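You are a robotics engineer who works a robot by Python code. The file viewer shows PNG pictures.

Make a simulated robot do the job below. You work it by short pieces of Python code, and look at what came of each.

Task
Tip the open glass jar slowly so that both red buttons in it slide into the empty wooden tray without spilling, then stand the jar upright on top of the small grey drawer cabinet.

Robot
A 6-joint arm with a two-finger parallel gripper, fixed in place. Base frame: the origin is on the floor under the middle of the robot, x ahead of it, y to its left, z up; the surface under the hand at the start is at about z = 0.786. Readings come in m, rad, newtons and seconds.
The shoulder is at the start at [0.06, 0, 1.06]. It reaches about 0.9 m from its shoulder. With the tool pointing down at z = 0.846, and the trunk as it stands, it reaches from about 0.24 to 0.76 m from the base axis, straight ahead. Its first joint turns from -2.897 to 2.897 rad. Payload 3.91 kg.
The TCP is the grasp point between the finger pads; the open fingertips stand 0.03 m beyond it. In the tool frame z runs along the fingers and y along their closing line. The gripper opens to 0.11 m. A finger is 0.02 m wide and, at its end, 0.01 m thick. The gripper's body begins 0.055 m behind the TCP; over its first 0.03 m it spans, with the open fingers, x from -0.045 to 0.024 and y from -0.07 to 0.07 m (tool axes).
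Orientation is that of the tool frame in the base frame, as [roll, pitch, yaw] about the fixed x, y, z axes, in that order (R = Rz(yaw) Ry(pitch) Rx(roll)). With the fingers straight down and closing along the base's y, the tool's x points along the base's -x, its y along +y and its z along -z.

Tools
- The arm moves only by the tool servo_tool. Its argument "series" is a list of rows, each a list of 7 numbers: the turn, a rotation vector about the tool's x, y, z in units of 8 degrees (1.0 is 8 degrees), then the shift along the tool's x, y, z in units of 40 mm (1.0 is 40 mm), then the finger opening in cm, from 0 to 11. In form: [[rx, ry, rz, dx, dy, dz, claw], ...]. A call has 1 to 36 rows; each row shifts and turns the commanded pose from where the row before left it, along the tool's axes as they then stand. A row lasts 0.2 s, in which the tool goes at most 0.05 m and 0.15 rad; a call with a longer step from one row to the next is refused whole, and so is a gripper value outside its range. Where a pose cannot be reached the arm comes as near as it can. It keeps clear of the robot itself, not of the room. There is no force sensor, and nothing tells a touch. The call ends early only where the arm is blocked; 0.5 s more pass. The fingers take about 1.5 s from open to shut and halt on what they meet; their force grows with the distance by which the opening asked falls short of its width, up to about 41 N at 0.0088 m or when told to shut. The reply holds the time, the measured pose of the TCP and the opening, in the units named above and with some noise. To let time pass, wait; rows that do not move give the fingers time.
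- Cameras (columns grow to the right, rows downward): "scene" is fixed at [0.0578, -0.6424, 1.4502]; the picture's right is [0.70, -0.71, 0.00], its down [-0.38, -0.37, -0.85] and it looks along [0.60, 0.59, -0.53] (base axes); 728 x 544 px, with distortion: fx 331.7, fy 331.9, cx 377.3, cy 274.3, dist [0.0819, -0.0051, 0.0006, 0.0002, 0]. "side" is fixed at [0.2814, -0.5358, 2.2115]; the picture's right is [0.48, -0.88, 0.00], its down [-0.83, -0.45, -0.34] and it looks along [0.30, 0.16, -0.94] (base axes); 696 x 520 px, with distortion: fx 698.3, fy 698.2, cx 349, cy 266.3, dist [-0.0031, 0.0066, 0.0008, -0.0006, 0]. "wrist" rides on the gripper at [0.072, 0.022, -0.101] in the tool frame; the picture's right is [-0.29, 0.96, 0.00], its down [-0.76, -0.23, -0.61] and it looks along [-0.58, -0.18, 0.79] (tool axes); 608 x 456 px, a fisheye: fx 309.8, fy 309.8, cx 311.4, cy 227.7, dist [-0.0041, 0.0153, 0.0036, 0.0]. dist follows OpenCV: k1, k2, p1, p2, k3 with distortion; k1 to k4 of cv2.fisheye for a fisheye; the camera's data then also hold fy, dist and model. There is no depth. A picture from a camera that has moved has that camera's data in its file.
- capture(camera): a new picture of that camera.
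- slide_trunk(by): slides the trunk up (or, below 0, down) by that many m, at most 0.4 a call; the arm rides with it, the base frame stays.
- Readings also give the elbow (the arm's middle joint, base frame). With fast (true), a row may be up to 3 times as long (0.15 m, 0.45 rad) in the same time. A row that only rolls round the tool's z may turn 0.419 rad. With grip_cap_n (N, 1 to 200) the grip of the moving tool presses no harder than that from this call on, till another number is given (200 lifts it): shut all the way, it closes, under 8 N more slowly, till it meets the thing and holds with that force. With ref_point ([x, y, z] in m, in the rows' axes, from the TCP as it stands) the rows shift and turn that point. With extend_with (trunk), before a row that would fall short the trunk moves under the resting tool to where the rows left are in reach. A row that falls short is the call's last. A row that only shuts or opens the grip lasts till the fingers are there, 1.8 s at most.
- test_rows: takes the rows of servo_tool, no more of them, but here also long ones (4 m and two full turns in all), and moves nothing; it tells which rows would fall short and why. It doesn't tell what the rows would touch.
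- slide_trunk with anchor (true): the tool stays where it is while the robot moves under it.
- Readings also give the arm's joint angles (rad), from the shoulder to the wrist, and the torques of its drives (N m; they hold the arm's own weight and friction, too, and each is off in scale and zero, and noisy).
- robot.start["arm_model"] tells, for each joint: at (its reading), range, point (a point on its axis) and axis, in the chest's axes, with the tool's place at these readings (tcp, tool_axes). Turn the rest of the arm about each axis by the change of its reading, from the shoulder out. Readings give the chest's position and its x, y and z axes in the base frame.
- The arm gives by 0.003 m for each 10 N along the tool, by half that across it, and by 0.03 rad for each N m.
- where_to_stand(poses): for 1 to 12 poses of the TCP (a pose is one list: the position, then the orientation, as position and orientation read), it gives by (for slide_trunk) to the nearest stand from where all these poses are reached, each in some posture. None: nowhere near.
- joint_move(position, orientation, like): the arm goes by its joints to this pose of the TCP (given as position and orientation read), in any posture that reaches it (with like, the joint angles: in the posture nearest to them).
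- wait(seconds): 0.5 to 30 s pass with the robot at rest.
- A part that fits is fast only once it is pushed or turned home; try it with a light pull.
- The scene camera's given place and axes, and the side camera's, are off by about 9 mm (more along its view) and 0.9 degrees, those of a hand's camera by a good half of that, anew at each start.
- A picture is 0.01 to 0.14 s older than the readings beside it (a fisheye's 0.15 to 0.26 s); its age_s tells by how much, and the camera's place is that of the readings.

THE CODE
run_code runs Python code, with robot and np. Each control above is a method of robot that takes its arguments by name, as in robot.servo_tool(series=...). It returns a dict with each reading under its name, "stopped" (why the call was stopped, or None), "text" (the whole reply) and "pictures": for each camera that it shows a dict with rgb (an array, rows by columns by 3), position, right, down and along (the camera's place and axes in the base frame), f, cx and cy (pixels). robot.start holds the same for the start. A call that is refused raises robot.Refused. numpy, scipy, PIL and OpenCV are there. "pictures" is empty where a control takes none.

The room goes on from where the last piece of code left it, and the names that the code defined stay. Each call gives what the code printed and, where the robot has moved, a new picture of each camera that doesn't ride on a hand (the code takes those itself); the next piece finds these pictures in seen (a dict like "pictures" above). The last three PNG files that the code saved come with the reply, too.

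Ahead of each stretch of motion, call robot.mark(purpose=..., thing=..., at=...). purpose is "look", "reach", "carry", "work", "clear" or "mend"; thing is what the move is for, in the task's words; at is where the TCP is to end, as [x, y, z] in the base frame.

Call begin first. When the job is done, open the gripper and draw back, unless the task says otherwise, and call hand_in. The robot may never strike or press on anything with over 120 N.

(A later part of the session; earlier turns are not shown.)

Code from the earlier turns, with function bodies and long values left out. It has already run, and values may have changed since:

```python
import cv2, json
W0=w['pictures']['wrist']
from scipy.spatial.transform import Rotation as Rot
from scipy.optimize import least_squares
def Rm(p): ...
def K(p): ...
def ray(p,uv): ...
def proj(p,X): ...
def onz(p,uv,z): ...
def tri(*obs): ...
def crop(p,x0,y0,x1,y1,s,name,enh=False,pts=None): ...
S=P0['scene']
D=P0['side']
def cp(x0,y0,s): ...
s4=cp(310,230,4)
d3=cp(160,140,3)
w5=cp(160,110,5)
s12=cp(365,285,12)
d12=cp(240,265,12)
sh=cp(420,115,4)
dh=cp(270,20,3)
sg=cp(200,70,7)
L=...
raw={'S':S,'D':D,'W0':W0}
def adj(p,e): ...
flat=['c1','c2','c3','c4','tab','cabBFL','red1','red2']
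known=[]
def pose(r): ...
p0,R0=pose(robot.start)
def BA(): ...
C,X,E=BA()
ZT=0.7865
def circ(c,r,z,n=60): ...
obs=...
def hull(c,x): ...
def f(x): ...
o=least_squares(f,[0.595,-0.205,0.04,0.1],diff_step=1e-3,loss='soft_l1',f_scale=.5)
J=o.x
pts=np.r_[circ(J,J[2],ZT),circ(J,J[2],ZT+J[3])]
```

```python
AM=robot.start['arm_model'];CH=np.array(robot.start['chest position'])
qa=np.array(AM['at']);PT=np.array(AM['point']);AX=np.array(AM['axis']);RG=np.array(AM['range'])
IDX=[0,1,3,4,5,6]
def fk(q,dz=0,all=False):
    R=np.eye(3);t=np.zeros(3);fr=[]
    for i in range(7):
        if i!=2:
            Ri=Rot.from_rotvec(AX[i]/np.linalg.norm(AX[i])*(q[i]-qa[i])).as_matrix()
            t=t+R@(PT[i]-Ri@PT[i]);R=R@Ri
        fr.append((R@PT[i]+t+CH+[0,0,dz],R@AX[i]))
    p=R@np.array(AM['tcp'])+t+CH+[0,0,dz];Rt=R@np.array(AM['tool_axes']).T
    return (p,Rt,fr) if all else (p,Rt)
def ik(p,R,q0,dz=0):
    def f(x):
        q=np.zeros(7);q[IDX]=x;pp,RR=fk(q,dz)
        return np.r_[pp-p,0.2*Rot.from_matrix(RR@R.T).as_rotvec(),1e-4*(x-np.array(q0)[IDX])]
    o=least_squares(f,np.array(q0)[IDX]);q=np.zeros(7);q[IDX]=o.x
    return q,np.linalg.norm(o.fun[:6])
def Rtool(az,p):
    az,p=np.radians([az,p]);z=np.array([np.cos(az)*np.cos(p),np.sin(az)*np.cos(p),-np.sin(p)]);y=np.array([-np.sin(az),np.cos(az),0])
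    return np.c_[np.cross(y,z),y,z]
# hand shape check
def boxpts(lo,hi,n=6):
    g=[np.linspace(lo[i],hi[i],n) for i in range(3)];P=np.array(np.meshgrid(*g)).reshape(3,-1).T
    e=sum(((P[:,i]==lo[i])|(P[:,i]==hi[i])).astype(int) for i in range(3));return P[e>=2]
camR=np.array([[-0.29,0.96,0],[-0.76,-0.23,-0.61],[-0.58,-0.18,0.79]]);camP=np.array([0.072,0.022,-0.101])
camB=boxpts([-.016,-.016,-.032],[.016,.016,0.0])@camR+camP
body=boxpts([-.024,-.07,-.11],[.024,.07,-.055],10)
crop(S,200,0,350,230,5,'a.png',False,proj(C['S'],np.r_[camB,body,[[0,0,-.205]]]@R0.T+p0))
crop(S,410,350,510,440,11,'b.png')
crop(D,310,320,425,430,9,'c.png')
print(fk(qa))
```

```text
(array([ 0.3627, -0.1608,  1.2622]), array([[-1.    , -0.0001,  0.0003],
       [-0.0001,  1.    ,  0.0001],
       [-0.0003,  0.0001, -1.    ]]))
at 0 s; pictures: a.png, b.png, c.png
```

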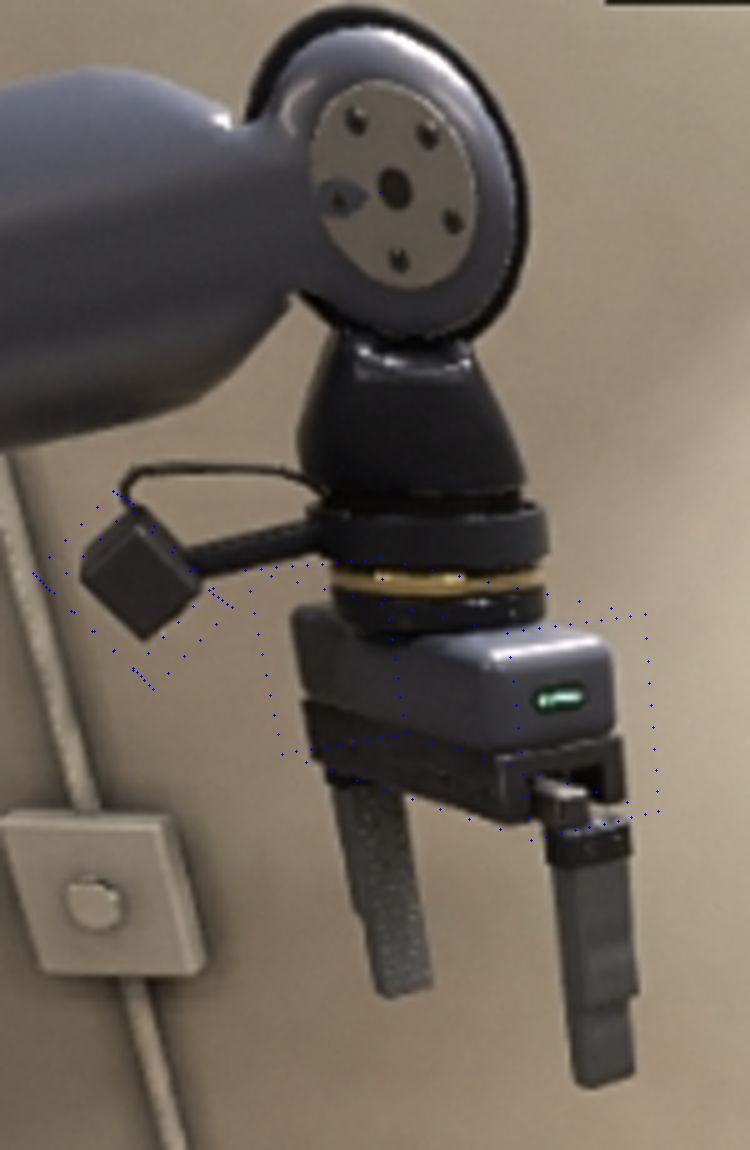

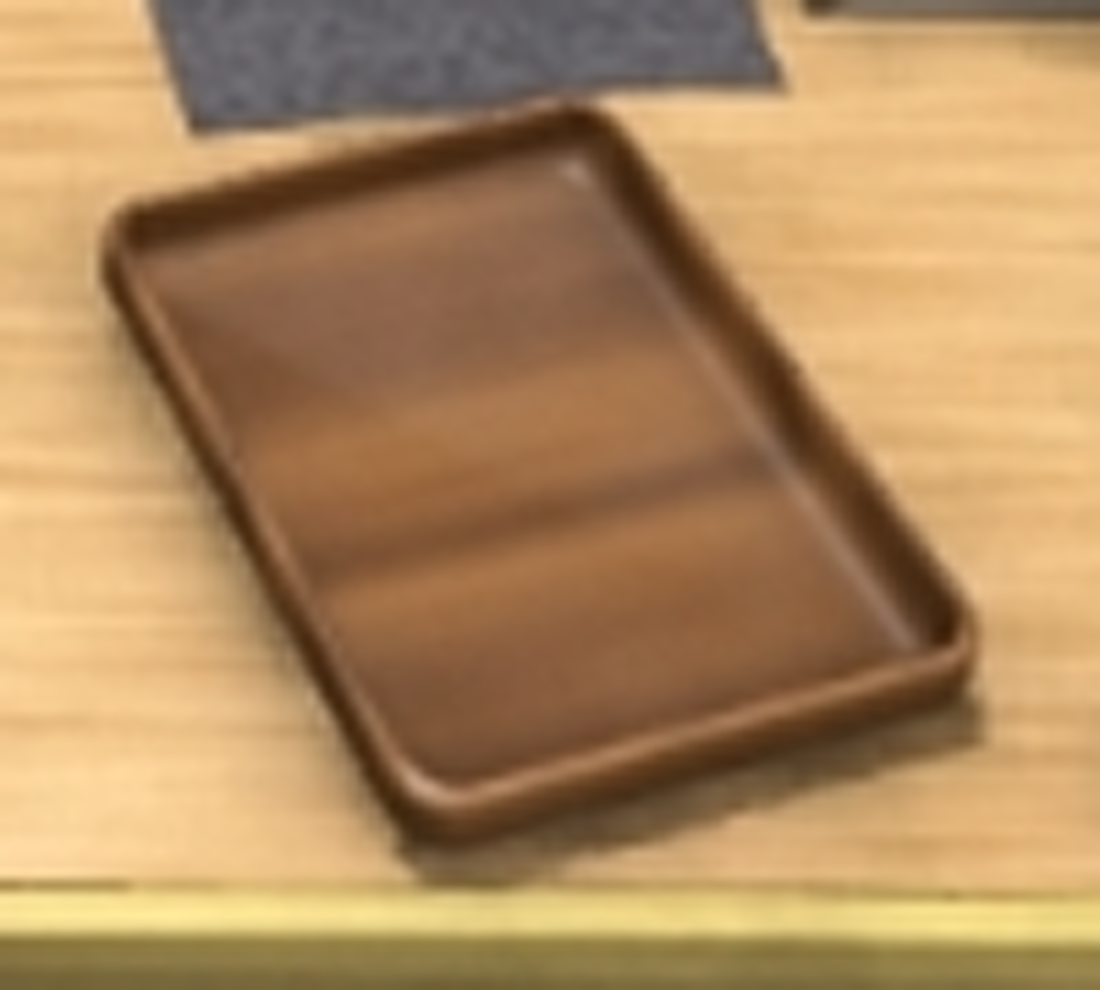

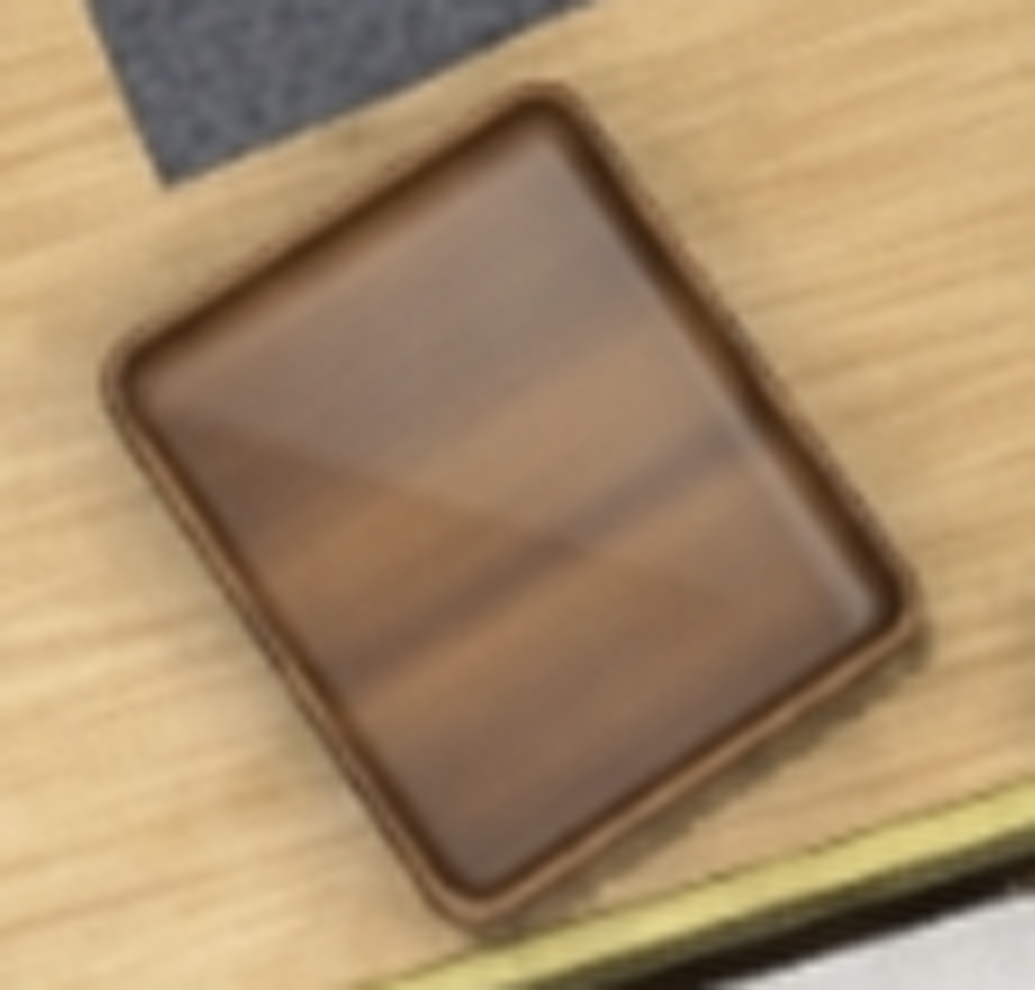

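```python
d9=cp(310,320,9);s11=cp(410,350,11)
# (cam, uv, edge, inset)   edges: 0 start(-l), 1 +s, 2 +l, 3 -s
TO=[('D',d9(140,322),0,0),('D',d9(510,92),0,0),('D',d9(585,105),1,0),('D',d9(905,555),1,0),('D',d9(880,640),2,.002),('D',d9(520,895),2,.002),('D',d9(432,880),3,.002),('D',d9(122,425),3,.002),
('S',s11(140,203),0,0),('S',s11(550,102),0,0),('S',s11(620,120),1,0),('S',s11(960,590),1,0),('S',s11(480,795),2,.002),('S',s11(930,665),2,.002),('S',s11(130,270),3,.002),('S',s11(400,765),3,.002),
('W0',w5(180,292),3,.002),('W0',w5(440,328),3,.002),('W0',w5(240,548),1,0),('W0',w5(430,576),1,0),('W0',w5(133,330),2,0),('W0',w5(138,480),2,0),('W0',w5(479,380),0,0),('W0',w5(462,540),0,0)]
def f(x):
    c=x[:2];l=np.array([np.cos(x[2]),np.sin(x[2])]);s=np.array([-l[1],l[0]]);r=[]
    for cam,uv,e,ins in TO:
        P=onz(C[cam],uv,x[5])[:2]-c
        r.append([-P@l-x[3],P@s-x[4],P@l-x[3],-P@s-x[4]][e]+ins)
    return np.array(r)*1000
o=least_squares(f,[.56,-.43,np.radians(-118),.08,.06,.803]);TR=o.x;print(TR,np.degrees(TR[2]),np.round(o.fun,1))
U=np.array([.7071,-.7071,0]);N=np.array([.7071,.7071,0]);Z=np.array([0,0,1.])
def onN(c,uv,n):
    d=ray(c,uv);return c['position']+d*(n-c['position']@N)/(d@N)
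for uv,n in((sh(197,472),.415),(sh(203,440),.41),(sh(290,277),.30)):
    P=onN(C['S'],uv,n);print('bracket',P@U,P@N,P[2])
PIT=25;HG=0.066;OFF=0.008
def tcp_from_jar(base,Rj,Rrel): # jar frame: origin base centre, z axis
    R=Rj@Rrel; return base+Rj@np.array([0,0,HG])-OFF*R[:,2],R
Rrel=Rtool(0,PIT)
def Rz(a): return Rot.from_euler('z',a,degrees=True).as_matrix()
pg,Rg=tcp_from_jar(np.array([J[0],J[1],ZT]),Rz(-21.5),Rrel)
qg,e=ik(pg,Rg,[.37,1,0,1.9,0,-.9,0]);print('grasp',pg,qg,e,'cam low',(camB@Rg.T+pg)[:,2].min()-ZT)
tl=np.array([np.cos(TR[2]),np.sin(TR[2]),0]);TC=np.array([TR[0],TR[1],0])
def pourpose(th,phi,azd,lip):
    # phi: pour point to the right of the approach direction; azd: azimuth of pouring
    d=np.array([np.cos(np.radians(azd)),np.sin(np.radians(azd)),0]);Rj0=Rz(azd+phi)
    Rt=Rot.from_rotvec(np.cross(Z,d)*np.radians(th)).as_matrix()
    base=lip-Rt@(d*J[2]+Z*J[3]);return tcp_from_jar(base,Rt@Rj0,Rrel)+(base,Rt@Rj0)
for phi in (45,55,65,75):
  for azd in (-118,-105):
    q=qg;print('phi',phi,azd)
    for th in (0,30,60,90,110,125):
        p,R,b,Rj=pourpose(th,phi,azd,TC-0.025*tl+Z*(ZT+0.025+max(0,np.cos(np.radians(th)))*.12))
        q,e=ik(p,R,q);fr=fk(q,all=True)[2]
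        print('  ',th,p,np.round(q,2),round(e,4),'body',round((body@R.T+p)[:,2].min()-ZT,3),'cam',round((camB@R.T+p)[:,2].min()-ZT,3),'wrist',fr[5][0])
```

```text
[ 0.5611 -0.4286 -2.0565  0.0768  0.0652  0.8031] -117.82995235460926 [ 1.2 -1.2 -0.2  0.2 -0.1  1.4 -0.1  1.1  0.3 -0.2  0.6  0.1 -0.7  0.2
 -1.3 -1.   0.5  0.9  0.1 -0.8 -0.5 -0.3  0.  -0.2]
bracket 0.7709841836380162 0.4149999999999998 1.0504776050382043
bracket 0.7694575012782326 0.4100000000000001 1.0767589035178577
bracket 0.7644603328614507 0.3 1.2227690642280196
grasp [ 0.5883 -0.2077  0.8559] [ 0.3727  1.0392  0.      1.7617  0.0034 -0.7936 -0.0016] 1.1161126184571226e-08 cam low 0.021323221935697134
phi 45 -118
   0 [ 0.59   -0.3632  0.8971] [ 0.37  1.09  0.    1.32  1.38 -0.81 -0.81] 0.0 body 0.112 cam 0.063 wrist [ 0.5357 -0.1855  0.9838]
   30 [ 0.5952 -0.3535  0.9088] [ 0.47  0.95  0.    1.36  1.81 -0.38 -0.95] 0.0 body 0.12 cam 0.132 wrist [ 0.5122 -0.2296  1.0495]
   60 [ 0.5931 -0.3573  0.8944] [0.63 0.95 0.   1.33 0.69 0.22 0.42] 0.0 body 0.103 cam 0.167 wrist [ 0.4727 -0.3039  1.0515]
   90 [ 0.5844 -0.3737  0.8578] [ 0.81  1.12  0.    1.22  1.36  0.67 -0.02] 0.0 body 0.05 cam 0.164 wrist [ 0.4277 -0.3886  0.9892]
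   110 [ 0.576  -0.3895  0.8668] [0.91 1.22 0.   1.1  1.44 0.98 0.11] 0.0 body 0.045 cam 0.171 wrist [ 0.4007 -0.4394  0.9606]
   125 [ 0.569  -0.4026  0.8692] [0.97 1.32 0.   1.   1.52 1.19 0.22] 0.0 body 0.039 cam 0.165 wrist [ 0.3843 -0.4702  0.9271]
phi 45 -105
   0 [ 0.5798 -0.3604  0.8971] [ 0.44  1.03  0.    1.48  0.98 -0.68 -0.58] 0.0 body 0.112 cam 0.063 wrist [ 0.4869 -0.1995  0.9838]
   30 [ 0.5826 -0.3498  0.9088] [ 0.54  0.9   0.    1.46  1.46 -0.16 -0.8 ] 0.0 body 0.12 cam 0.132 wrist [ 0.474  -0.2478  1.0495]
   60 [ 0.5815 -0.354   0.8944] [ 0.7   0.95  0.    1.34  0.98  0.38 -0.08] 0.0 body 0.103 cam 0.167 wrist [ 0.4522 -0.3291  1.0515]
   90 [ 0.5767 -0.3719  0.8578] [ 0.85  1.17  0.    1.11  1.17  0.87 -0.01] 0.0 body 0.05 cam 0.164 wrist [ 0.4274 -0.4216  0.9892]
   110 [ 0.5721 -0.3892  0.8668] [0.93 1.3  0.   0.91 1.25 1.19 0.18] 0.0 body 0.045 cam 0.171 wrist [ 0.4125 -0.4773  0.9606]
   125 [ 0.5682 -0.4036  0.8692] [0.98 1.42 0.   0.75 1.34 1.4  0.34] 0.0 body 0.039 cam 0.165 wrist [ 0.4035 -0.511   0.9271]
phi 55 -118
   0 [ 0.5888 -0.3637  0.8971] [ 0.42  1.05  0.    1.42  1.1  -0.69 -0.66] 0.0 body 0.112 cam 0.063 wrist [ 0.5045 -0.1981  0.9838]
   30 [ 0.594  -0.3538  0.9083] [ 0.51  0.93  0.    1.44  1.13 -0.25 -0.38] 0.0 body 0.112 cam 0.124 wrist [ 0.4827 -0.2392  1.0366]
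   60 [ 0.5922 -0.3573  0.8936] [ 0.67  0.96  0.    1.41  1.79  0.24 -0.77] 0.0 body 0.088 cam 0.153 wrist [ 0.4476 -0.3052  1.0292]
   90 [ 0.5837 -0.3733  0.8569] [ 0.82  1.14  0.    1.29  1.7   0.71 -0.43] 0.0 body 0.036 cam 0.146 wrist [ 0.4086 -0.3784  0.9634]
   110 [ 0.5754 -0.3888  0.8659] [ 0.91  1.23  0.    1.19  1.69  0.99 -0.19] 0.0 body 0.032 cam 0.154 wrist [ 0.3857 -0.4215  0.9364]
   125 [ 0.5685 -0.4018  0.8684] [ 0.96  1.32  0.    1.1   1.74  1.18 -0.03] 0.0 body 0.028 cam 0.151 wrist [ 0.3722 -0.447   0.906 ]
phi 55 -105
   0 [ 0.5788 -0.3611  0.8971] [ 0.5   1.01  0.    1.54  0.62 -0.6  -0.37] 0.0 body 0.112 cam 0.063 wrist [ 0.4594 -0.2188  0.9838]
   30 [ 0.5816 -0.3504  0.9083] [ 0.6   0.91  0.    1.51 -0.11 -0.17  0.64] 0.0 body 0.112 cam 0.124 wrist [ 0.4473 -0.2637  1.0366]
   60 [ 0.5806 -0.3542  0.8936] [ 0.74  0.97  0.    1.39 -1.64 -0.45  2.45] 0.0 body 0.088 cam 0.153 wrist [ 0.428  -0.3359  1.0292]
   90 [ 0.5759 -0.3717  0.8569] [ 0.87  1.19  0.    1.17 -1.71 -0.89  2.81] 0.0 body 0.036 cam 0.146 wrist [ 0.4065 -0.416   0.9634]
   110 [ 0.5714 -0.3887  0.8659] [ 0.94  1.3   0.    1.01 -1.69 -1.17  3.08] 0.0 body 0.032 cam 0.154 wrist [ 0.3939 -0.4632  0.9364]
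   125 [ 0.5676 -0.4028  0.8684] [ 0.98  1.41  0.    0.87 -1.63 -1.35  3.27] 0.0 body 0.028 cam 0.151 wrist [ 0.3864 -0.4911  0.906 ]
phi 65 -118
   0 [ 0.5877 -0.3643  0.8971] [ 0.48  1.03  0.    1.49  0.76 -0.61 -0.46] 0.0 body 0.112 cam 0.063 wrist [ 0.476  -0.216   0.9838]
   30 [ 0.593  -0.3544  0.9077] [ 0.57  0.94  0.    1.5   0.2  -0.28  0.42] 0.0 body 0.103 cam 0.115 wrist [ 0.456  -0.2535  1.0221]
   60 [ 0.5914 -0.3575  0.8926] [ 0.7   1.    0.    1.46 -0.95 -0.44  1.87] 0.0 body 0.074 cam 0.137 wrist [ 0.4259 -0.3101  1.004 ]
   90 [ 0.5831 -0.373   0.8558] [ 0.84  1.18  0.    1.33 -1.17 -0.82  2.39] 0.0 body 0.023 cam 0.126 wrist [ 0.3938 -0.3705  0.9343]
   110 [ 0.575  -0.3882  0.8649] [ 0.91  1.26  0.    1.24 -1.22 -1.06  2.69] 0.0 body 0.019 cam 0.136 wrist [ 0.3755 -0.4048  0.909 ]
   125 [ 0.5683 -0.4009  0.8675] [ 0.95  1.34  0.    1.16 -1.19 -1.22  2.89] 0.0 body 0.017 cam 0.134 wrist [ 0.3651 -0.4243  0.8821]
phi 65 -105
   0 [ 0.5779 -0.362   0.8971] [ 0.57  1.    0.    1.57  0.21 -0.56 -0.13] 0.0 body 0.112 cam 0.063 wrist [ 0.4356 -0.2426  0.9837]
   30 [ 0.5808 -0.3511  0.9077] [ 0.66  0.93  0.    1.53 -0.65 -0.35  1.06] 0.0 body 0.103 cam 0.115 wrist [ 0.4246 -0.2837  1.0221]
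   60 [ 0.5799 -0.3546  0.8926] [ 0.78  1.01  0.    1.41 -1.37 -0.61  2.08] 0.0 body 0.074 cam 0.137 wrist [ 0.408  -0.3456  1.004 ]
   90 [ 0.5753 -0.3715  0.8558] [ 0.89  1.23  0.    1.21 -1.49 -0.98  2.54] 0.0 body 0.023 cam 0.126 wrist [ 0.3903 -0.4117  0.9343]
   110 [ 0.5709 -0.3882  0.8649] [ 0.95  1.33  0.    1.07 -1.49 -1.2   2.85] 0.0 body 0.019 cam 0.136 wrist [ 0.3802 -0.4492  0.909 ]
   125 [ 0.5671 -0.4021  0.8675] [ 0.98  1.41  0.    0.96 -1.44 -1.35  3.06] 0.0 body 0.017 cam 0.134 wrist [ 0.3745 -0.4706  0.8821]
phi 75 -118
   0 [ 0.5868 -0.3652  0.8971] [ 0.55  1.01  0.    1.53  0.36 -0.55 -0.22] 0.0 body 0.112 cam 0.063 wrist [ 0.451  -0.2385  0.9837]
   30 [ 0.5922 -0.3551  0.9071] [ 0.63  0.96  0.    1.52 -0.32 -0.43  0.8 ] 0.0 body 0.096 cam 0.105 wrist [ 0.433  -0.2723  1.0063]
   60 [ 0.5907 -0.3579  0.8916] [ 0.74  1.05  0.    1.47 -0.86 -0.65  1.67] 0.0 body 0.061 cam 0.12 wrist [ 0.4083 -0.3186  0.9766]
   90 [ 0.5827 -0.3728  0.8546] [ 0.84  1.25  0.    1.34 -1.   -0.98  2.16] 0.0 body 0.011 cam 0.104 wrist [ 0.3836 -0.3651  0.9027]
   110 [ 0.5749 -0.3876  0.8638] [ 0.9   1.32  0.    1.26 -1.02 -1.17  2.47] 0.0 body 0.008 cam 0.115 wrist [ 0.3705 -0.3898  0.8793]
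   125 [ 0.5682 -0.4001  0.8665] [ 0.92  1.38  0.    1.2  -0.99 -1.3   2.69] 0.0 body 0.005 cam 0.116 wrist [ 0.3635 -0.4029  0.8562]
phi 75 -105
   0 [ 0.5771 -0.3631  0.8971] [ 0.65  1.    0.    1.57 -0.21 -0.56  0.13] 0.0 body 0.112 cam 0.063 wrist [ 0.4163 -0.2702  0.9837]
   30 [ 0.5801 -0.352   0.9071] [ 0.72  0.97  0.    1.52 -0.89 -0.54  1.16] 0.0 body 0.096 cam 0.105 wrist [ 0.4064 -0.3072  1.0063]
   60 [ 0.5793 -0.3551  0.8916] [ 0.82  1.07  0.    1.4  -1.25 -0.79  1.86] 0.0 body 0.061 cam 0.12 wrist [ 0.3928 -0.3579  0.9766]
   90 [ 0.5749 -0.3714  0.8546] [ 0.91  1.29  0.    1.21 -1.33 -1.1   2.33] 0.0 body 0.011 cam 0.104 wrist [ 0.3791 -0.4087  0.9027]
   110 [ 0.5706 -0.3877  0.8638] [ 0.95  1.37  0.    1.1  -1.31 -1.27  2.64] 0.0 body 0.008 cam 0.115 wrist [ 0.3719 -0.4358  0.8793]
   125 [ 0.5669 -0.4013  0.8665] [ 0.97  1.44  0.    1.02 -1.25 -1.39  2.87] 0.0 body 0.005 cam 0.116 wrist [ 0.368  -0.4501  0.8562]
at 0 s; pictures: none, as the robot has not moved
```

```python
from scipy.spatial.transform import Slerp
from scipy.interpolate import CubicSpline,PchipInterpolator
def rows_from(poses,start,claw):
    p,R=start;rows=[]
    for i,(pn,Rn) in enumerate(poses):
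        c=claw[i] if hasattr(claw,'__len__') else claw
        rows.append([*(np.degrees(Rot.from_matrix(R.T@Rn).as_rotvec())/8),*(R.T@(pn-p)/0.04),c]);p,R=pn,Rn
    return [[float(round(v,5)) for v in r] for r in rows]
def ease(n): t=np.arange(1,n+1)/n; return 0.5-0.5*np.cos(np.pi*t)
def bez(P,t):
    P=[np.array(a,float) for a in P]
    while len(P)>1: P=[a*(1-t)+b*t for a,b in zip(P[:-1],P[1:])]
    return P[0]
def slerp(Ra,Rb,t): return Ra@Rot.from_rotvec(t*Rot.from_matrix(Ra.T@Rb).as_rotvec()).as_matrix()
def trace(poses,q,every=1):
    for i,(p,R) in enumerate(poses):
        q,e=ik(p,R,q);fr=fk(q,all=True)[2]
        if i%every==0 or i==len(poses)-1: print(i,p,np.round(q[IDX],2),round(e,4),'cam',round((camB@R.T+p)[:,2].min()-ZT,3),'wr',np.round(fr[5][0],3),'el',np.round(fr[3][0],3))
    return q
AZG=5
pg,Rg=tcp_from_jar(np.array([J[0],J[1],ZT]),Rz(AZG),Rrel)
ppre=pg-0.105*Rg[:,2]
path1=[(bez([p0,p0+[0.02,-0.02,-0.17],ppre-0.07*Rg[:,2]+[0,0,.02],ppre],t),slerp(R0,Rg,t)) for t in ease(20)]
q=trace(path1,robot.start['joint angles'],2)
rows1=rows_from(path1,(p0,R0),11)
print(np.abs(np.array(rows1)).max(0))
print(robot.test_rows(series=rows1)['text'])
q=trace([(pg,Rg)],q)
for az in (0,-5,-10,-15):
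  for u,n in((.865,.29),(.875,.295)):
    pp,Rp=tcp_from_jar(u*U+n*N+Z*1.013,Rz(az),Rrel);print(az,u,n,end=' ');trace([(pp,Rp)],[.6,1.2,0,.6,1,.5,-1])
```

```text
0 [ 0.3641 -0.1606  1.2588] [ 0.48  0.1   1.26  0.    1.77 -0.49] 0.0 cam 0.563 wr [ 0.363 -0.16   1.464] el [ 0.066 -0.004  1.424]
2 [ 0.3672 -0.1637  1.2344] [ 0.51  0.08  1.35  0.03  1.65 -0.51] 0.0 cam 0.533 wr [ 0.355 -0.164  1.439] el [ 0.06  -0.001  1.424]
4 [ 0.3741 -0.1703  1.1892] [ 0.55  0.06  1.51  0.09  1.43 -0.57] 0.0 cam 0.478 wr [ 0.34  -0.172  1.391] el [0.054 0.003 1.424]
6 [ 0.3857 -0.1806  1.1302] [ 0.61  0.08  1.7   0.21  1.12 -0.7 ] 0.0 cam 0.404 wr [ 0.323 -0.184  1.325] el [0.058 0.    1.424]
8 [ 0.4023 -0.193   1.0665] [ 0.67  0.16  1.86  0.44  0.8  -0.97] 0.0 cam 0.32 wr [ 0.308 -0.199  1.249] el [ 0.082 -0.019  1.423]
10 [ 0.4229 -0.2051  1.0075] [ 0.73  0.32  1.97  0.94  0.57 -1.52] 0.0 cam 0.239 wr [ 0.298 -0.213  1.17 ] el [ 0.124 -0.058  1.414]
12 [ 0.4453 -0.2141  0.9602] [ 0.76  0.52  2.    1.58  0.58 -2.21] 0.0 cam 0.171 wr [ 0.295 -0.225  1.099] el [ 0.171 -0.107  1.39 ]
14 [ 0.4664 -0.2187  0.9278] [ 0.77  0.69  1.99  1.93  0.72 -2.6 ] 0.0 cam 0.119 wr [ 0.298 -0.232  1.044] el [ 0.21  -0.146  1.358]
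16 [ 0.4829 -0.2197  0.9092] [ 0.77  0.81  1.95  2.08  0.85 -2.77] 0.0 cam 0.084 wr [ 0.303 -0.235  1.007] el [ 0.235 -0.169  1.331]
18 [ 0.4919 -0.2194  0.9012] [ 0.76  0.87  1.93  2.13  0.92 -2.83] 0.0 cam 0.068 wr [ 0.307 -0.235  0.989] el [ 0.247 -0.179  1.316]
19 [ 0.4931 -0.2193  0.9003] [ 0.76  0.88  1.93  2.14  0.93 -2.83] 0.0 cam 0.066 wr [ 0.308 -0.235  0.987] el [ 0.249 -0.18   1.314]
[ 0.0283  0.6351  0.0427  0.1706  0.1746  0.8164 11.    ]
every row is in reach
0 [ 0.5879 -0.211   0.8559] [ 0.58  1.06  1.66  2.28  0.83 -2.8 ] 0.0 cam 0.021 wr [ 0.403 -0.227  0.943] el [ 0.312 -0.168  1.262]
0 0.865 0.29 0 [ 0.8095 -0.4066  1.0824] [ 0.62  1.5  -0.17  0.73  0.91 -0.8 ] 0.0013 cam 0.248 wr [ 0.623 -0.405  1.168] el [ 0.352 -0.211  1.116]
0 0.875 0.295 0 [ 0.8201 -0.4101  1.0824] [ 0.62  1.5  -0.17  0.73  0.88 -0.79] 0.0097 cam 0.248 wr [ 0.626 -0.401  1.164] el [ 0.354 -0.209  1.114]
-5 0.865 0.29 0 [ 0.8095 -0.406   1.0824] [ 0.6   1.35  0.12  0.73  0.73 -0.82] 0.0 cam 0.248 wr [ 0.624 -0.39   1.169] el [ 0.347 -0.198  1.166]
-5 0.875 0.295 0 [ 0.8201 -0.4095  1.0824] [ 0.6   1.5  -0.17  0.63  0.84 -0.69] 0.0026 cam 0.248 wr [ 0.633 -0.391  1.168] el [ 0.357 -0.203  1.115]
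-10 0.865 0.29 0 [ 0.8096 -0.4053  1.0824] [ 0.58  1.29  0.24  0.67  0.62 -0.75] 0.0 cam 0.248 wr [ 0.627 -0.373  1.169] el [ 0.345 -0.188  1.187]
-10 0.875 0.295 0 [ 0.8202 -0.4089  1.0824] [ 0.58  1.39  0.04  0.59  0.69 -0.65] 0.0 cam 0.248 wr [ 0.637 -0.377  1.169] el [ 0.355 -0.193  1.154]
-15 0.865 0.29 0 [ 0.8097 -0.4047  1.0824] [ 0.56  1.26  0.31  0.56  0.52 -0.63] 0.0 cam 0.248 wr [ 0.63  -0.357  1.169] el [ 0.345 -0.179  1.199]
-15 0.875 0.295 0 [ 0.8203 -0.4082  1.0824] [ 0.55  1.33  0.16  0.49  0.59 -0.55] 0.0 cam 0.248 wr [ 0.641 -0.36   1.169] el [ 0.354 -0.183  1.174]
at 0 s; pictures: scene, side
```

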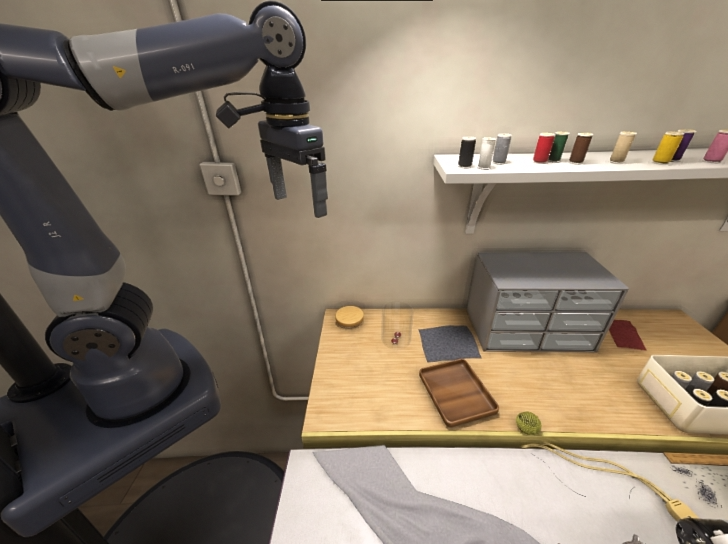

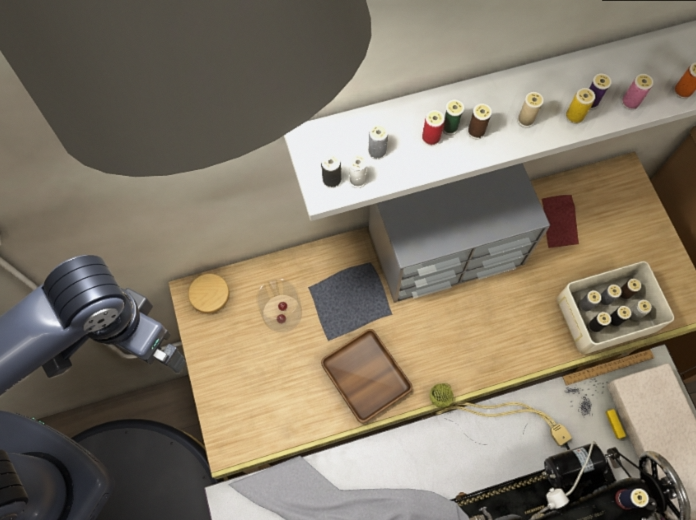

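```python
AZG=8
pg,Rg=tcp_from_jar(np.array([J[0],J[1],ZT]),Rz(AZG),Rrel)
ppre=pg-0.105*Rg[:,2]
path1=[(bez([p0,p0+[0.02,-0.02,-0.17],ppre-0.07*Rg[:,2]+[0,0,.02],ppre],t),slerp(R0,Rg,t)) for t in ease(18)]
rows1=rows_from(path1,(p0,R0),11)
print(np.abs(np.array(rows1)).max(0))
LIP=TC-0.015*tl+Z*(ZT+0.028)
p85,R85=pourpose(85,48,-118,LIP+Z*.01)[:2]
key=path1[1::2]+[(pg,Rg),(pg+Z*.04,Rg)]+[(p85+Z*.04*(1-t),slerp(Rg,R85,t)) for t in (0,.25,.5,.75,1)]+[pourpose(th,48,-118,LIP)[:2] for th in(100,115,130)]
p130,R130=key[-1]
pp,Rp=tcp_from_jar(.865*U+.29*N+Z*1.013,Rz(-18),Rrel)
key+=[(p130+t*np.array([0.03,0,.2]),slerp(R130,Rp,t)) for t in(.2,.4,.6,.8,1)]+[(.5*pp+.5*(p130+[.03,0,.2]),Rp),(pp,Rp),(pp-Z*.02,Rp)]
trace(key,robot.start['joint angles'])
print(robot.test_rows(series=rows_from(key,(p0,R0),11))['text'])
```

```text
[ 0.0499  0.7043  0.0764  0.1885  0.2294  0.9072 11.    ]
0 [ 0.3656 -0.1621  1.2466] [ 0.5   0.09  1.31  0.02  1.71 -0.5 ] 0.0 cam 0.548 wr [ 0.359 -0.162  1.451] el [ 0.063 -0.002  1.424]
1 [ 0.3718 -0.1684  1.2035] [ 0.54  0.07  1.46  0.08  1.5  -0.55] 0.0 cam 0.496 wr [ 0.345 -0.17   1.407] el [0.055 0.002 1.424]
2 [ 0.3836 -0.1799  1.1406] [ 0.6   0.08  1.66  0.19  1.18 -0.69] 0.0 cam 0.417 wr [ 0.326 -0.185  1.337] el [0.058 0.    1.424]
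3 [ 0.4016 -0.1953  1.07  ] [ 0.68  0.17  1.84  0.44  0.84 -0.99] 0.0 cam 0.325 wr [ 0.309 -0.204  1.253] el [ 0.083 -0.02   1.423]
4 [ 0.4246 -0.2105  1.0045] [ 0.75  0.35  1.95  0.97  0.6  -1.58] 0.0 cam 0.235 wr [ 0.299 -0.224  1.166] el [ 0.13  -0.066  1.411]
5 [ 0.4497 -0.2211  0.9538] [ 0.79  0.57  1.97  1.58  0.63 -2.26] 0.0 cam 0.161 wr [ 0.297 -0.239  1.089] el [ 0.179 -0.121  1.382]
6 [ 0.4723 -0.2253  0.9213] [ 0.8   0.75  1.94  1.88  0.79 -2.61] 0.0 cam 0.107 wr [ 0.301 -0.248  1.032] el [ 0.216 -0.161  1.347]
7 [ 0.488  -0.2252  0.905 ] [ 0.79  0.85  1.91  2.    0.9  -2.75] 0.0 cam 0.076 wr [ 0.307 -0.25   0.998] el [ 0.238 -0.181  1.321]
8 [ 0.4937 -0.2246  0.9003] [ 0.78  0.89  1.89  2.03  0.94 -2.79] 0.0 cam 0.066 wr [ 0.31  -0.25   0.987] el [ 0.245 -0.187  1.312]
9 [ 0.5879 -0.2114  0.8559] [ 0.6   1.07  1.64  2.18  0.84 -2.75] 0.0 cam 0.021 wr [ 0.404 -0.237  0.943] el [ 0.31  -0.173  1.26 ]
10 [ 0.5879 -0.2114  0.8959] [ 0.6   0.96  1.67  2.13  0.8  -2.67] 0.0 cam 0.061 wr [ 0.404 -0.237  0.983] el [ 0.291 -0.16   1.291]
11 [ 0.5813 -0.379   0.9074] [ 0.87  1.1   1.26  1.62  0.88 -2.24] 0.0 cam 0.073 wr [ 0.397 -0.405  0.994] el [ 0.258 -0.238  1.252]
12 [ 0.5813 -0.379   0.8974] [ 0.85  1.08  1.3   1.69  0.79 -1.83] 0.0 cam 0.084 wr [ 0.399 -0.39   0.991] el [ 0.262 -0.232  1.255]
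13 [ 0.5813 -0.379   0.8874] [ 0.83  1.07  1.32  1.68  0.69 -1.35] 0.0 cam 0.106 wr [ 0.405 -0.379  0.992] el [ 0.265 -0.226  1.258]
14 [ 0.5813 -0.379   0.8774] [ 0.81  1.07  1.3   1.58  0.62 -0.78] 0.0 cam 0.136 wr [ 0.414 -0.376  0.996] el [ 0.269 -0.223  1.259]
15 [ 0.5813 -0.379   0.8674] [ 0.81  1.09  1.26  1.41  0.6  -0.14] 0.0 cam 0.165 wr [ 0.424 -0.381  0.999] el [ 0.272 -0.223  1.255]
16 [ 0.5755 -0.3899  0.8658] [ 0.88  1.17  1.18  1.46  0.84 -0.05] 0.0 cam 0.168 wr [ 0.403 -0.42   0.973] el [ 0.264 -0.25   1.229]
17 [ 0.5688 -0.4024  0.8708] [0.95 1.25 1.08 1.52 1.06 0.08] 0.0 cam 0.169 wr [ 0.385 -0.453  0.947] el [ 0.256 -0.273  1.201]
18 [ 0.5618 -0.4157  0.8719] [0.99 1.36 0.97 1.6  1.26 0.21] 0.0 cam 0.16 wr [ 0.371 -0.48   0.911] el [ 0.25  -0.293  1.165]
19 [ 0.5678 -0.4157  0.9119] [ 0.97  1.21  1.04  1.47  1.12 -0.1 ] 0.0 cam 0.195 wr [ 0.384 -0.472  0.983] el [ 0.246 -0.272  1.217]
20 [ 0.5738 -0.4157  0.9519] [ 0.93  1.06  1.12  1.37  0.95 -0.41] 0.0 cam 0.218 wr [ 0.396 -0.45   1.047] el [ 0.24  -0.243  1.263]
21 [ 0.5798 -0.4157  0.9919] [ 0.88  0.93  1.2   1.32  0.76 -0.77] 0.0 cam 0.224 wr [ 0.405 -0.419  1.099] el [ 0.233 -0.211  1.301]
22 [ 0.5858 -0.4157  1.0319] [ 0.83  0.82  1.27  1.38  0.57 -1.21] 0.0 cam 0.23 wr [ 0.412 -0.386  1.136] el [ 0.225 -0.182  1.329]
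23 [ 0.5918 -0.4157  1.0719] [ 0.79  0.75  1.33  1.61  0.43 -1.83] 0.0 cam 0.237 wr [ 0.415 -0.358  1.159] el [ 0.218 -0.16   1.347]
24 [ 0.7008 -0.41    1.0772] [ 0.65  0.93  0.96  1.17  0.33 -1.29] 0.0 cam 0.243 wr [ 0.524 -0.353  1.164] el [ 0.278 -0.166  1.3  ]
25 [ 0.8098 -0.4043  1.0824] [ 0.54  1.24  0.34  0.47  0.48 -0.52] 0.0 cam 0.248 wr [ 0.633 -0.347  1.169] el [ 0.346 -0.174  1.204]
26 [ 0.8098 -0.4043  1.0624] [ 0.54  1.26  0.38  0.51  0.43 -0.57] 0.0 cam 0.228 wr [ 0.633 -0.347  1.149] el [ 0.348 -0.175  1.2  ]
every row is in reach
at 0 s; pictures: scene, side
```

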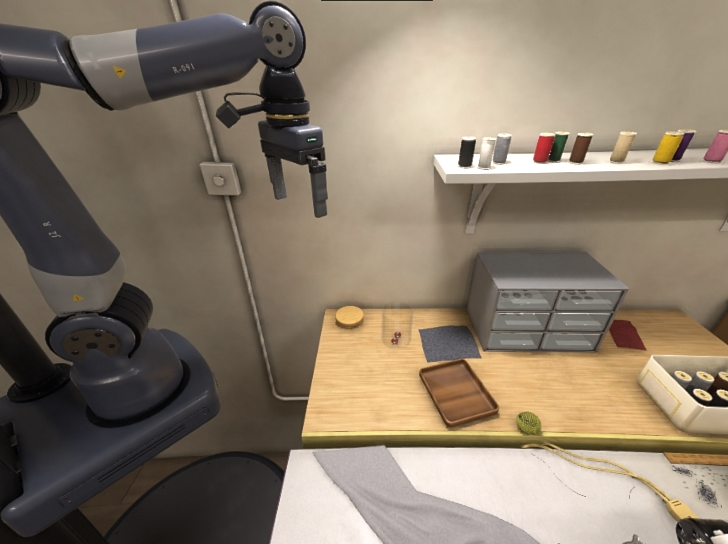

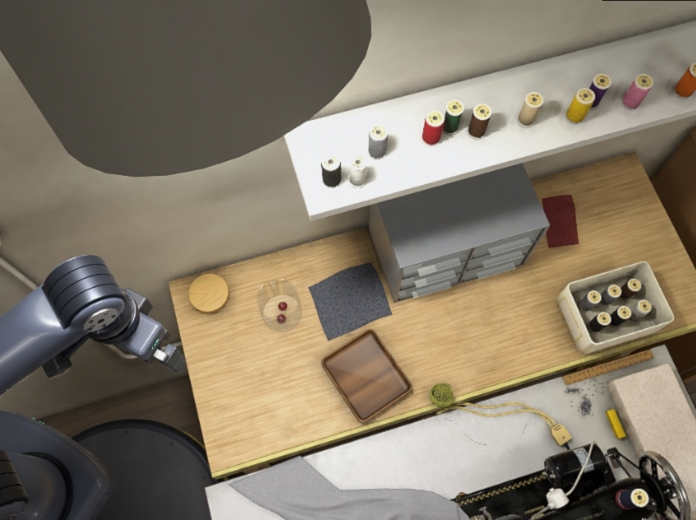

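```python
robot.mark(purpose='reach',thing='open glass jar',at=[float(v) for v in pg])
r=robot.servo_tool(series=rows1);print(r['text'])
def err(r,p,R):
    pm,Rmm=pose(r);print('err',pm-p,np.degrees(Rot.from_matrix(Rmm@R.T).as_rotvec()))
err(r,*path1[-1])
W1=robot.capture(camera='wrist')['pictures']['wrist'];raw['W1']=W1
C['W1']=adj(W1,np.r_[Rm(W1).T@Rm(W0)@E[2,:3],E[2,3:]])
pts=np.r_[circ(J,J[2],ZT),circ(J,J[2],ZT+J[3]),[X['bA'],X['bB']]]
crop(W1,0,0,608,456,2,'a.png',False,proj(C['W1'],pts))
crop(W1,0,0,608,456,2,'b.png',False)
```

```text
time: 4.7
position: [0.4944, -0.2254, 0.9]
orientation: [3.13, 1.134, -3.01]
gripper_width: 0.1096
joint angles: [0.791, 0.888, 0.0, 1.892, 2.023, 0.944, -2.777]
joint torques: [0.53, -15.82, 0.09, -3.12, 0.25, 0.99, 0.03]
elbow: [0.2461, -0.1875, 1.3143]
joints allow a turn about the tool's z of: [5.76, -0.175]
trunk travel left (down, up): [-0.5, 0.09]
chest position: [-0.0002, -0.0006, 1.0587]
chest axes: [[1.0, 0.0, -0.0005], [0.0, 1.0, 0.0003], [0.0005, -0.0003, 1.0]]
err [ 0.0007 -0.0008 -0.0003] [0.2747 0.0643 0.1416]
at 5 s; pictures: scene, side, a.png, b.png
```

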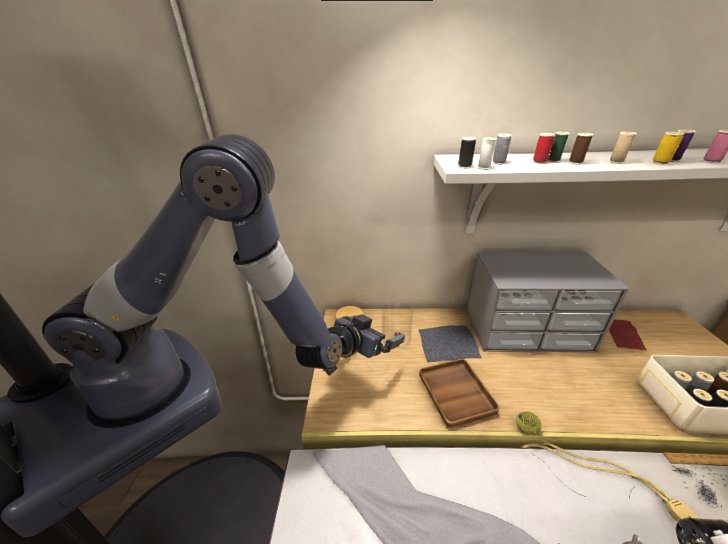

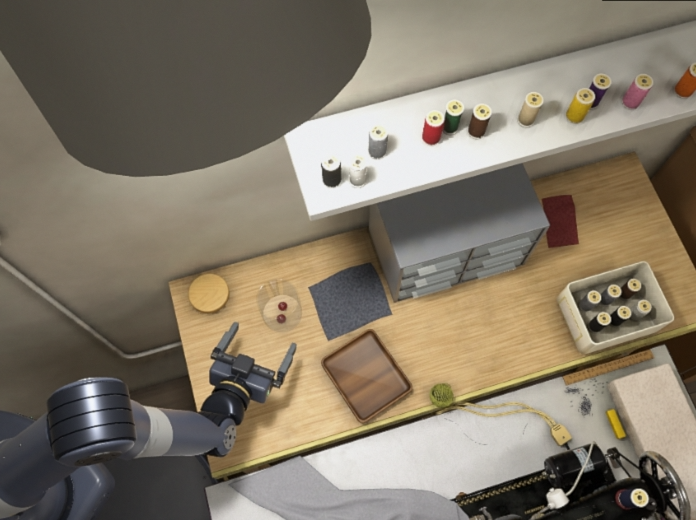

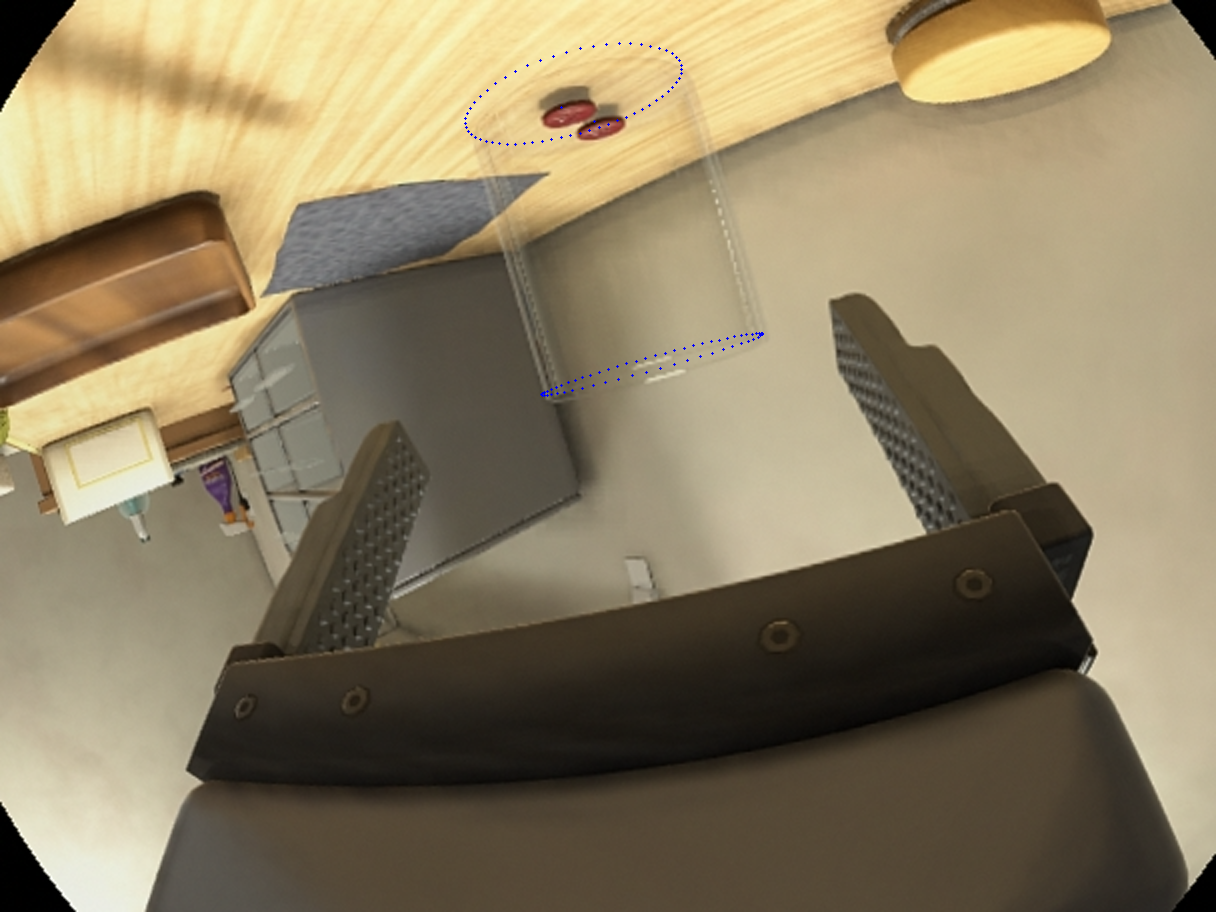

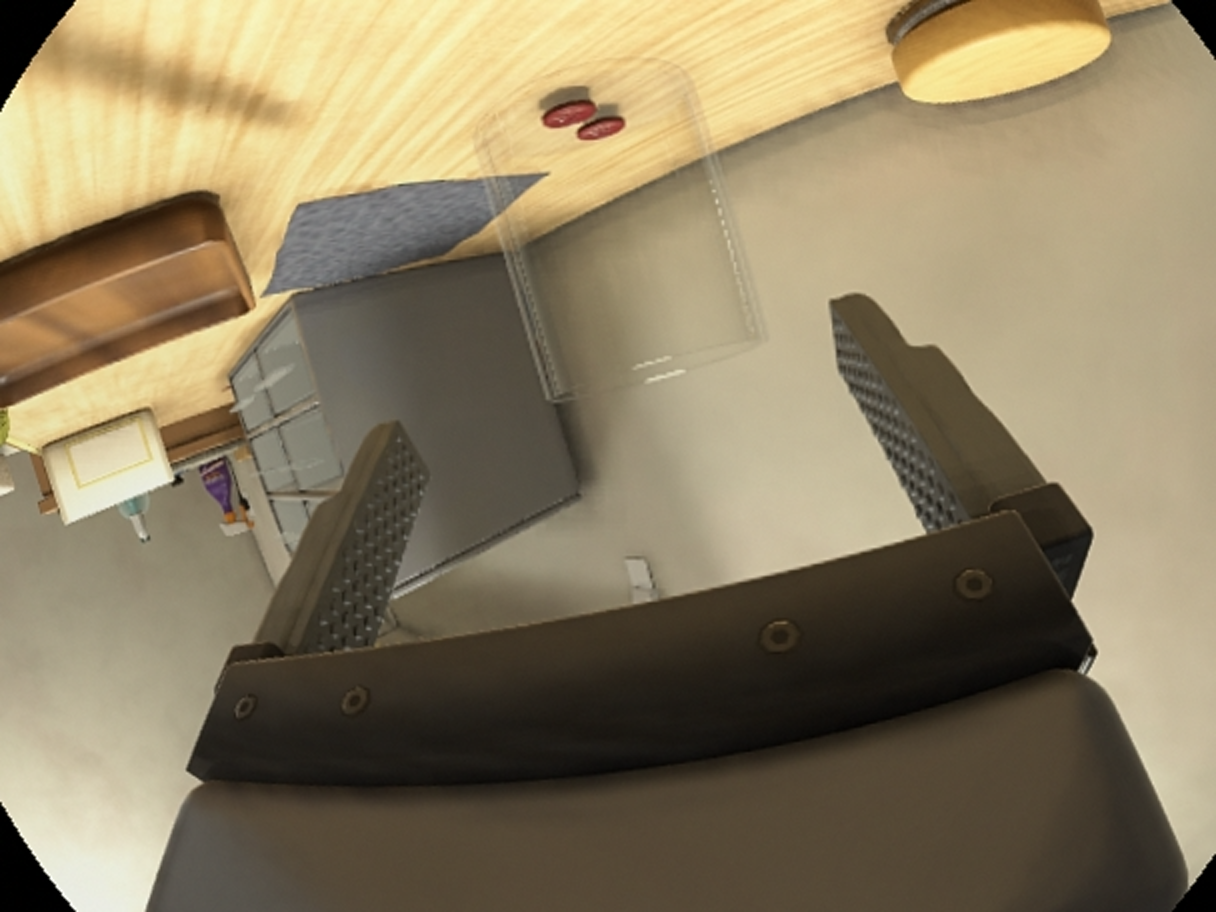

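```python
w2=cp(0,0,2)
for n,uv in dict(bA=(601,127),bB=(569,113),c1=(550,174),c2=(298,204),c3=(262,295),cabBFL=(292,294)).items(): L[n]['W1']=w2(*uv)
L['cabTBL']=dict(S=s4(674,93),W1=w2(580,495))
C,X,E=BA()
obs['W1']=[w2(*q) for q in [(474,140),(490,195),(510,270),(530,340),(547,398),(660,379),(767,338),(752,280),(722,165),(697,88),(600,62)]]
def f(x): return np.array([cv2.pointPolygonTest(hull(c,x),(float(u),float(v)),True) for c in obs for u,v in obs[c]])
o=least_squares(f,J,diff_step=1e-3,loss='soft_l1',f_scale=.5);print(o.x,np.round(o.fun,1));J=o.x
pts=np.r_[circ(J,J[2],ZT),circ(J,J[2],ZT+J[3]),[X['bA'],X['bB']]]
crop(W1,210,10,410,220,5,'a.png',True,proj(C['W1'],pts))
pm,Rmm=pose(r)
tips=np.array([[sx*.01,sy*.055,.03] for sx in(-1,1) for sy in(-1,1)])@Rmm.T+pm
crop(W1,0,0,608,456,2,'b.png',False,proj(C['W1'],np.r_[tips,[X[k] for k in('t1','t2','t3','cabTFL','lid')]]))
crop(seen['side'],195,300,315,420,8,'c.png',False,proj(C['D'],np.r_[tips,body@Rmm.T+pm]))
```

```text
[[ 0.0092 -0.0089  0.0056  0.0034  0.0026 -0.0099]
 [-0.008  -0.0008 -0.0008  0.0017 -0.0015  0.0062]
 [-0.0023 -0.0061 -0.0004 -0.0009 -0.0033 -0.0029]] 12.792486828125519
bA [ 0.6067 -0.203   0.7925] [[-0.0, -0.1], [0.2, 0.2], [0.2, -0.1], [-0.0, 0.0]]
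bB [ 0.5812 -0.2143  0.7929] [[0.1, -0.0], [0.1, 0.2], [0.4, -0.0], [-0.0, 0.0]]
c1 [ 0.6714 -0.2289  0.7872] [[-0.4, -0.1], [0.0, -0.5], [0.1, -0.3], [-0.3, -0.1]]
c2 [ 0.589  -0.3231  0.7872] [[-0.1, -0.0], [-0.1, -0.0], [-0.6, 0.4], [0.0, -0.2]]
c3 [ 0.7035 -0.414   0.7862] [[-0.1, -0.3], [0.2, -0.0], [-0.1, -0.4], [0.0, 0.0]]
c4 [ 0.7853 -0.3193  0.7868] [[0.1, 0.1], [0.0, -0.0], [0.1, -0.2]]
tab [0.5391 0.0426 0.7863] [[0.0, -0.2], [0.0, 0.1], [0.0, -0.0]]
lid [ 0.5548 -0.0541  0.8074] [[-0.5, 0.1], [0.2, 0.1], [0.1, 0.3]]
cabBFL [ 0.7302 -0.4074  0.7866] [[-0.0, 0.0], [-0.1, -0.4], [-0.2, -0.1], [-0.1, -0.0]]
cabTFL [ 0.7298 -0.4051  0.9916] [[0.6, 0.1], [-0.4, -0.0]]
cabTFR [ 0.9404 -0.6145  0.9933] [[-0.1, -0.0], [0.1, 0.0]]
yarn [ 0.593  -0.5805  0.8037] [[0.2, -0.1], [-0.1, 0.5], [0.5, 0.2]]
t1 [ 0.5407 -0.3331  0.7981] [[-0.2, 0.8], [-0.4, -0.3], [-0.2, 0.6]]
t2 [ 0.6491 -0.3912  0.8029] [[-0.1, 0.0], [0.0, -0.2], [-0.2, -0.1]]
t3 [ 0.5774 -0.5214  0.808 ] [[0.1, 0.0], [-0.1, -0.0]]
t4 [ 0.4722 -0.4659  0.8003] [[0.1, -0.2], [0.1, 0.4], [0.2, -0.1]]
shTFL [ 0.6432 -0.2749  1.2566] [[-0.4, -0.0], [0.2, -0.0]]
shBFL [ 0.6433 -0.2762  1.2384] [[0.0, 0.0], [-0.0, 0.0]]
spK [ 0.7092 -0.2767  1.3158] [[-0.0, -0.0], [0.0, -0.0]]
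spG [ 0.7853 -0.3148  1.3167] [[-0.1, -0.0], [0.1, 0.0]]
spR [ 0.8466 -0.3772  1.3162] [[0.1, 0.0], [-0.1, -0.0]]
spB [ 0.8905 -0.4344  1.3163] [[-0.2, -0.0], [0.1, 0.0]]
spT [ 0.9467 -0.4942  1.3163] [[-0.1, -0.0], [0.1, 0.0]]
spY [ 0.9895 -0.5589  1.3161] [[0.3, 0.1], [-0.3, -0.1]]
red1 [ 1.0415 -0.702   0.7866] [[0.2, 0.1], [-0.2, -0.1]]
red2 [ 1.0024 -0.6473  0.7864] [[-0.2, -0.1], [0.2, 0.1]]
cabTBL [ 0.8563 -0.2803  0.99  ] [[0.2, 0.3], [0.2, 0.1]]
[0.4976 0.1492]
[0.8965 0.516 ]
[ 0.5941 -0.2084  0.0416  0.1037] [-0.4 -0.6 -0.3  1.1  0.6  0.2  0.3  0.5 -0.1 -0.5 -0.7 -0.5  0.4  0.2
 -0.  -0.5  0.2  0.2  0.2  0.1  0.4  0.9  1.4  0.8  0.1 -0.2  0.  -0.2
 -0.1 -0.   0.1  0.7  1.   1.3  0.7 -0.2  2.3  0.2 -0.3  0.4  0.6 -0.6
 -0.3  0.4 -0.2  0.1 -0.4 -0.2  0.2 -0.2  0.6 -0.4 -2.3 -1.2  3.6]
at 5 s; pictures: a.png, b.png, c.png
```

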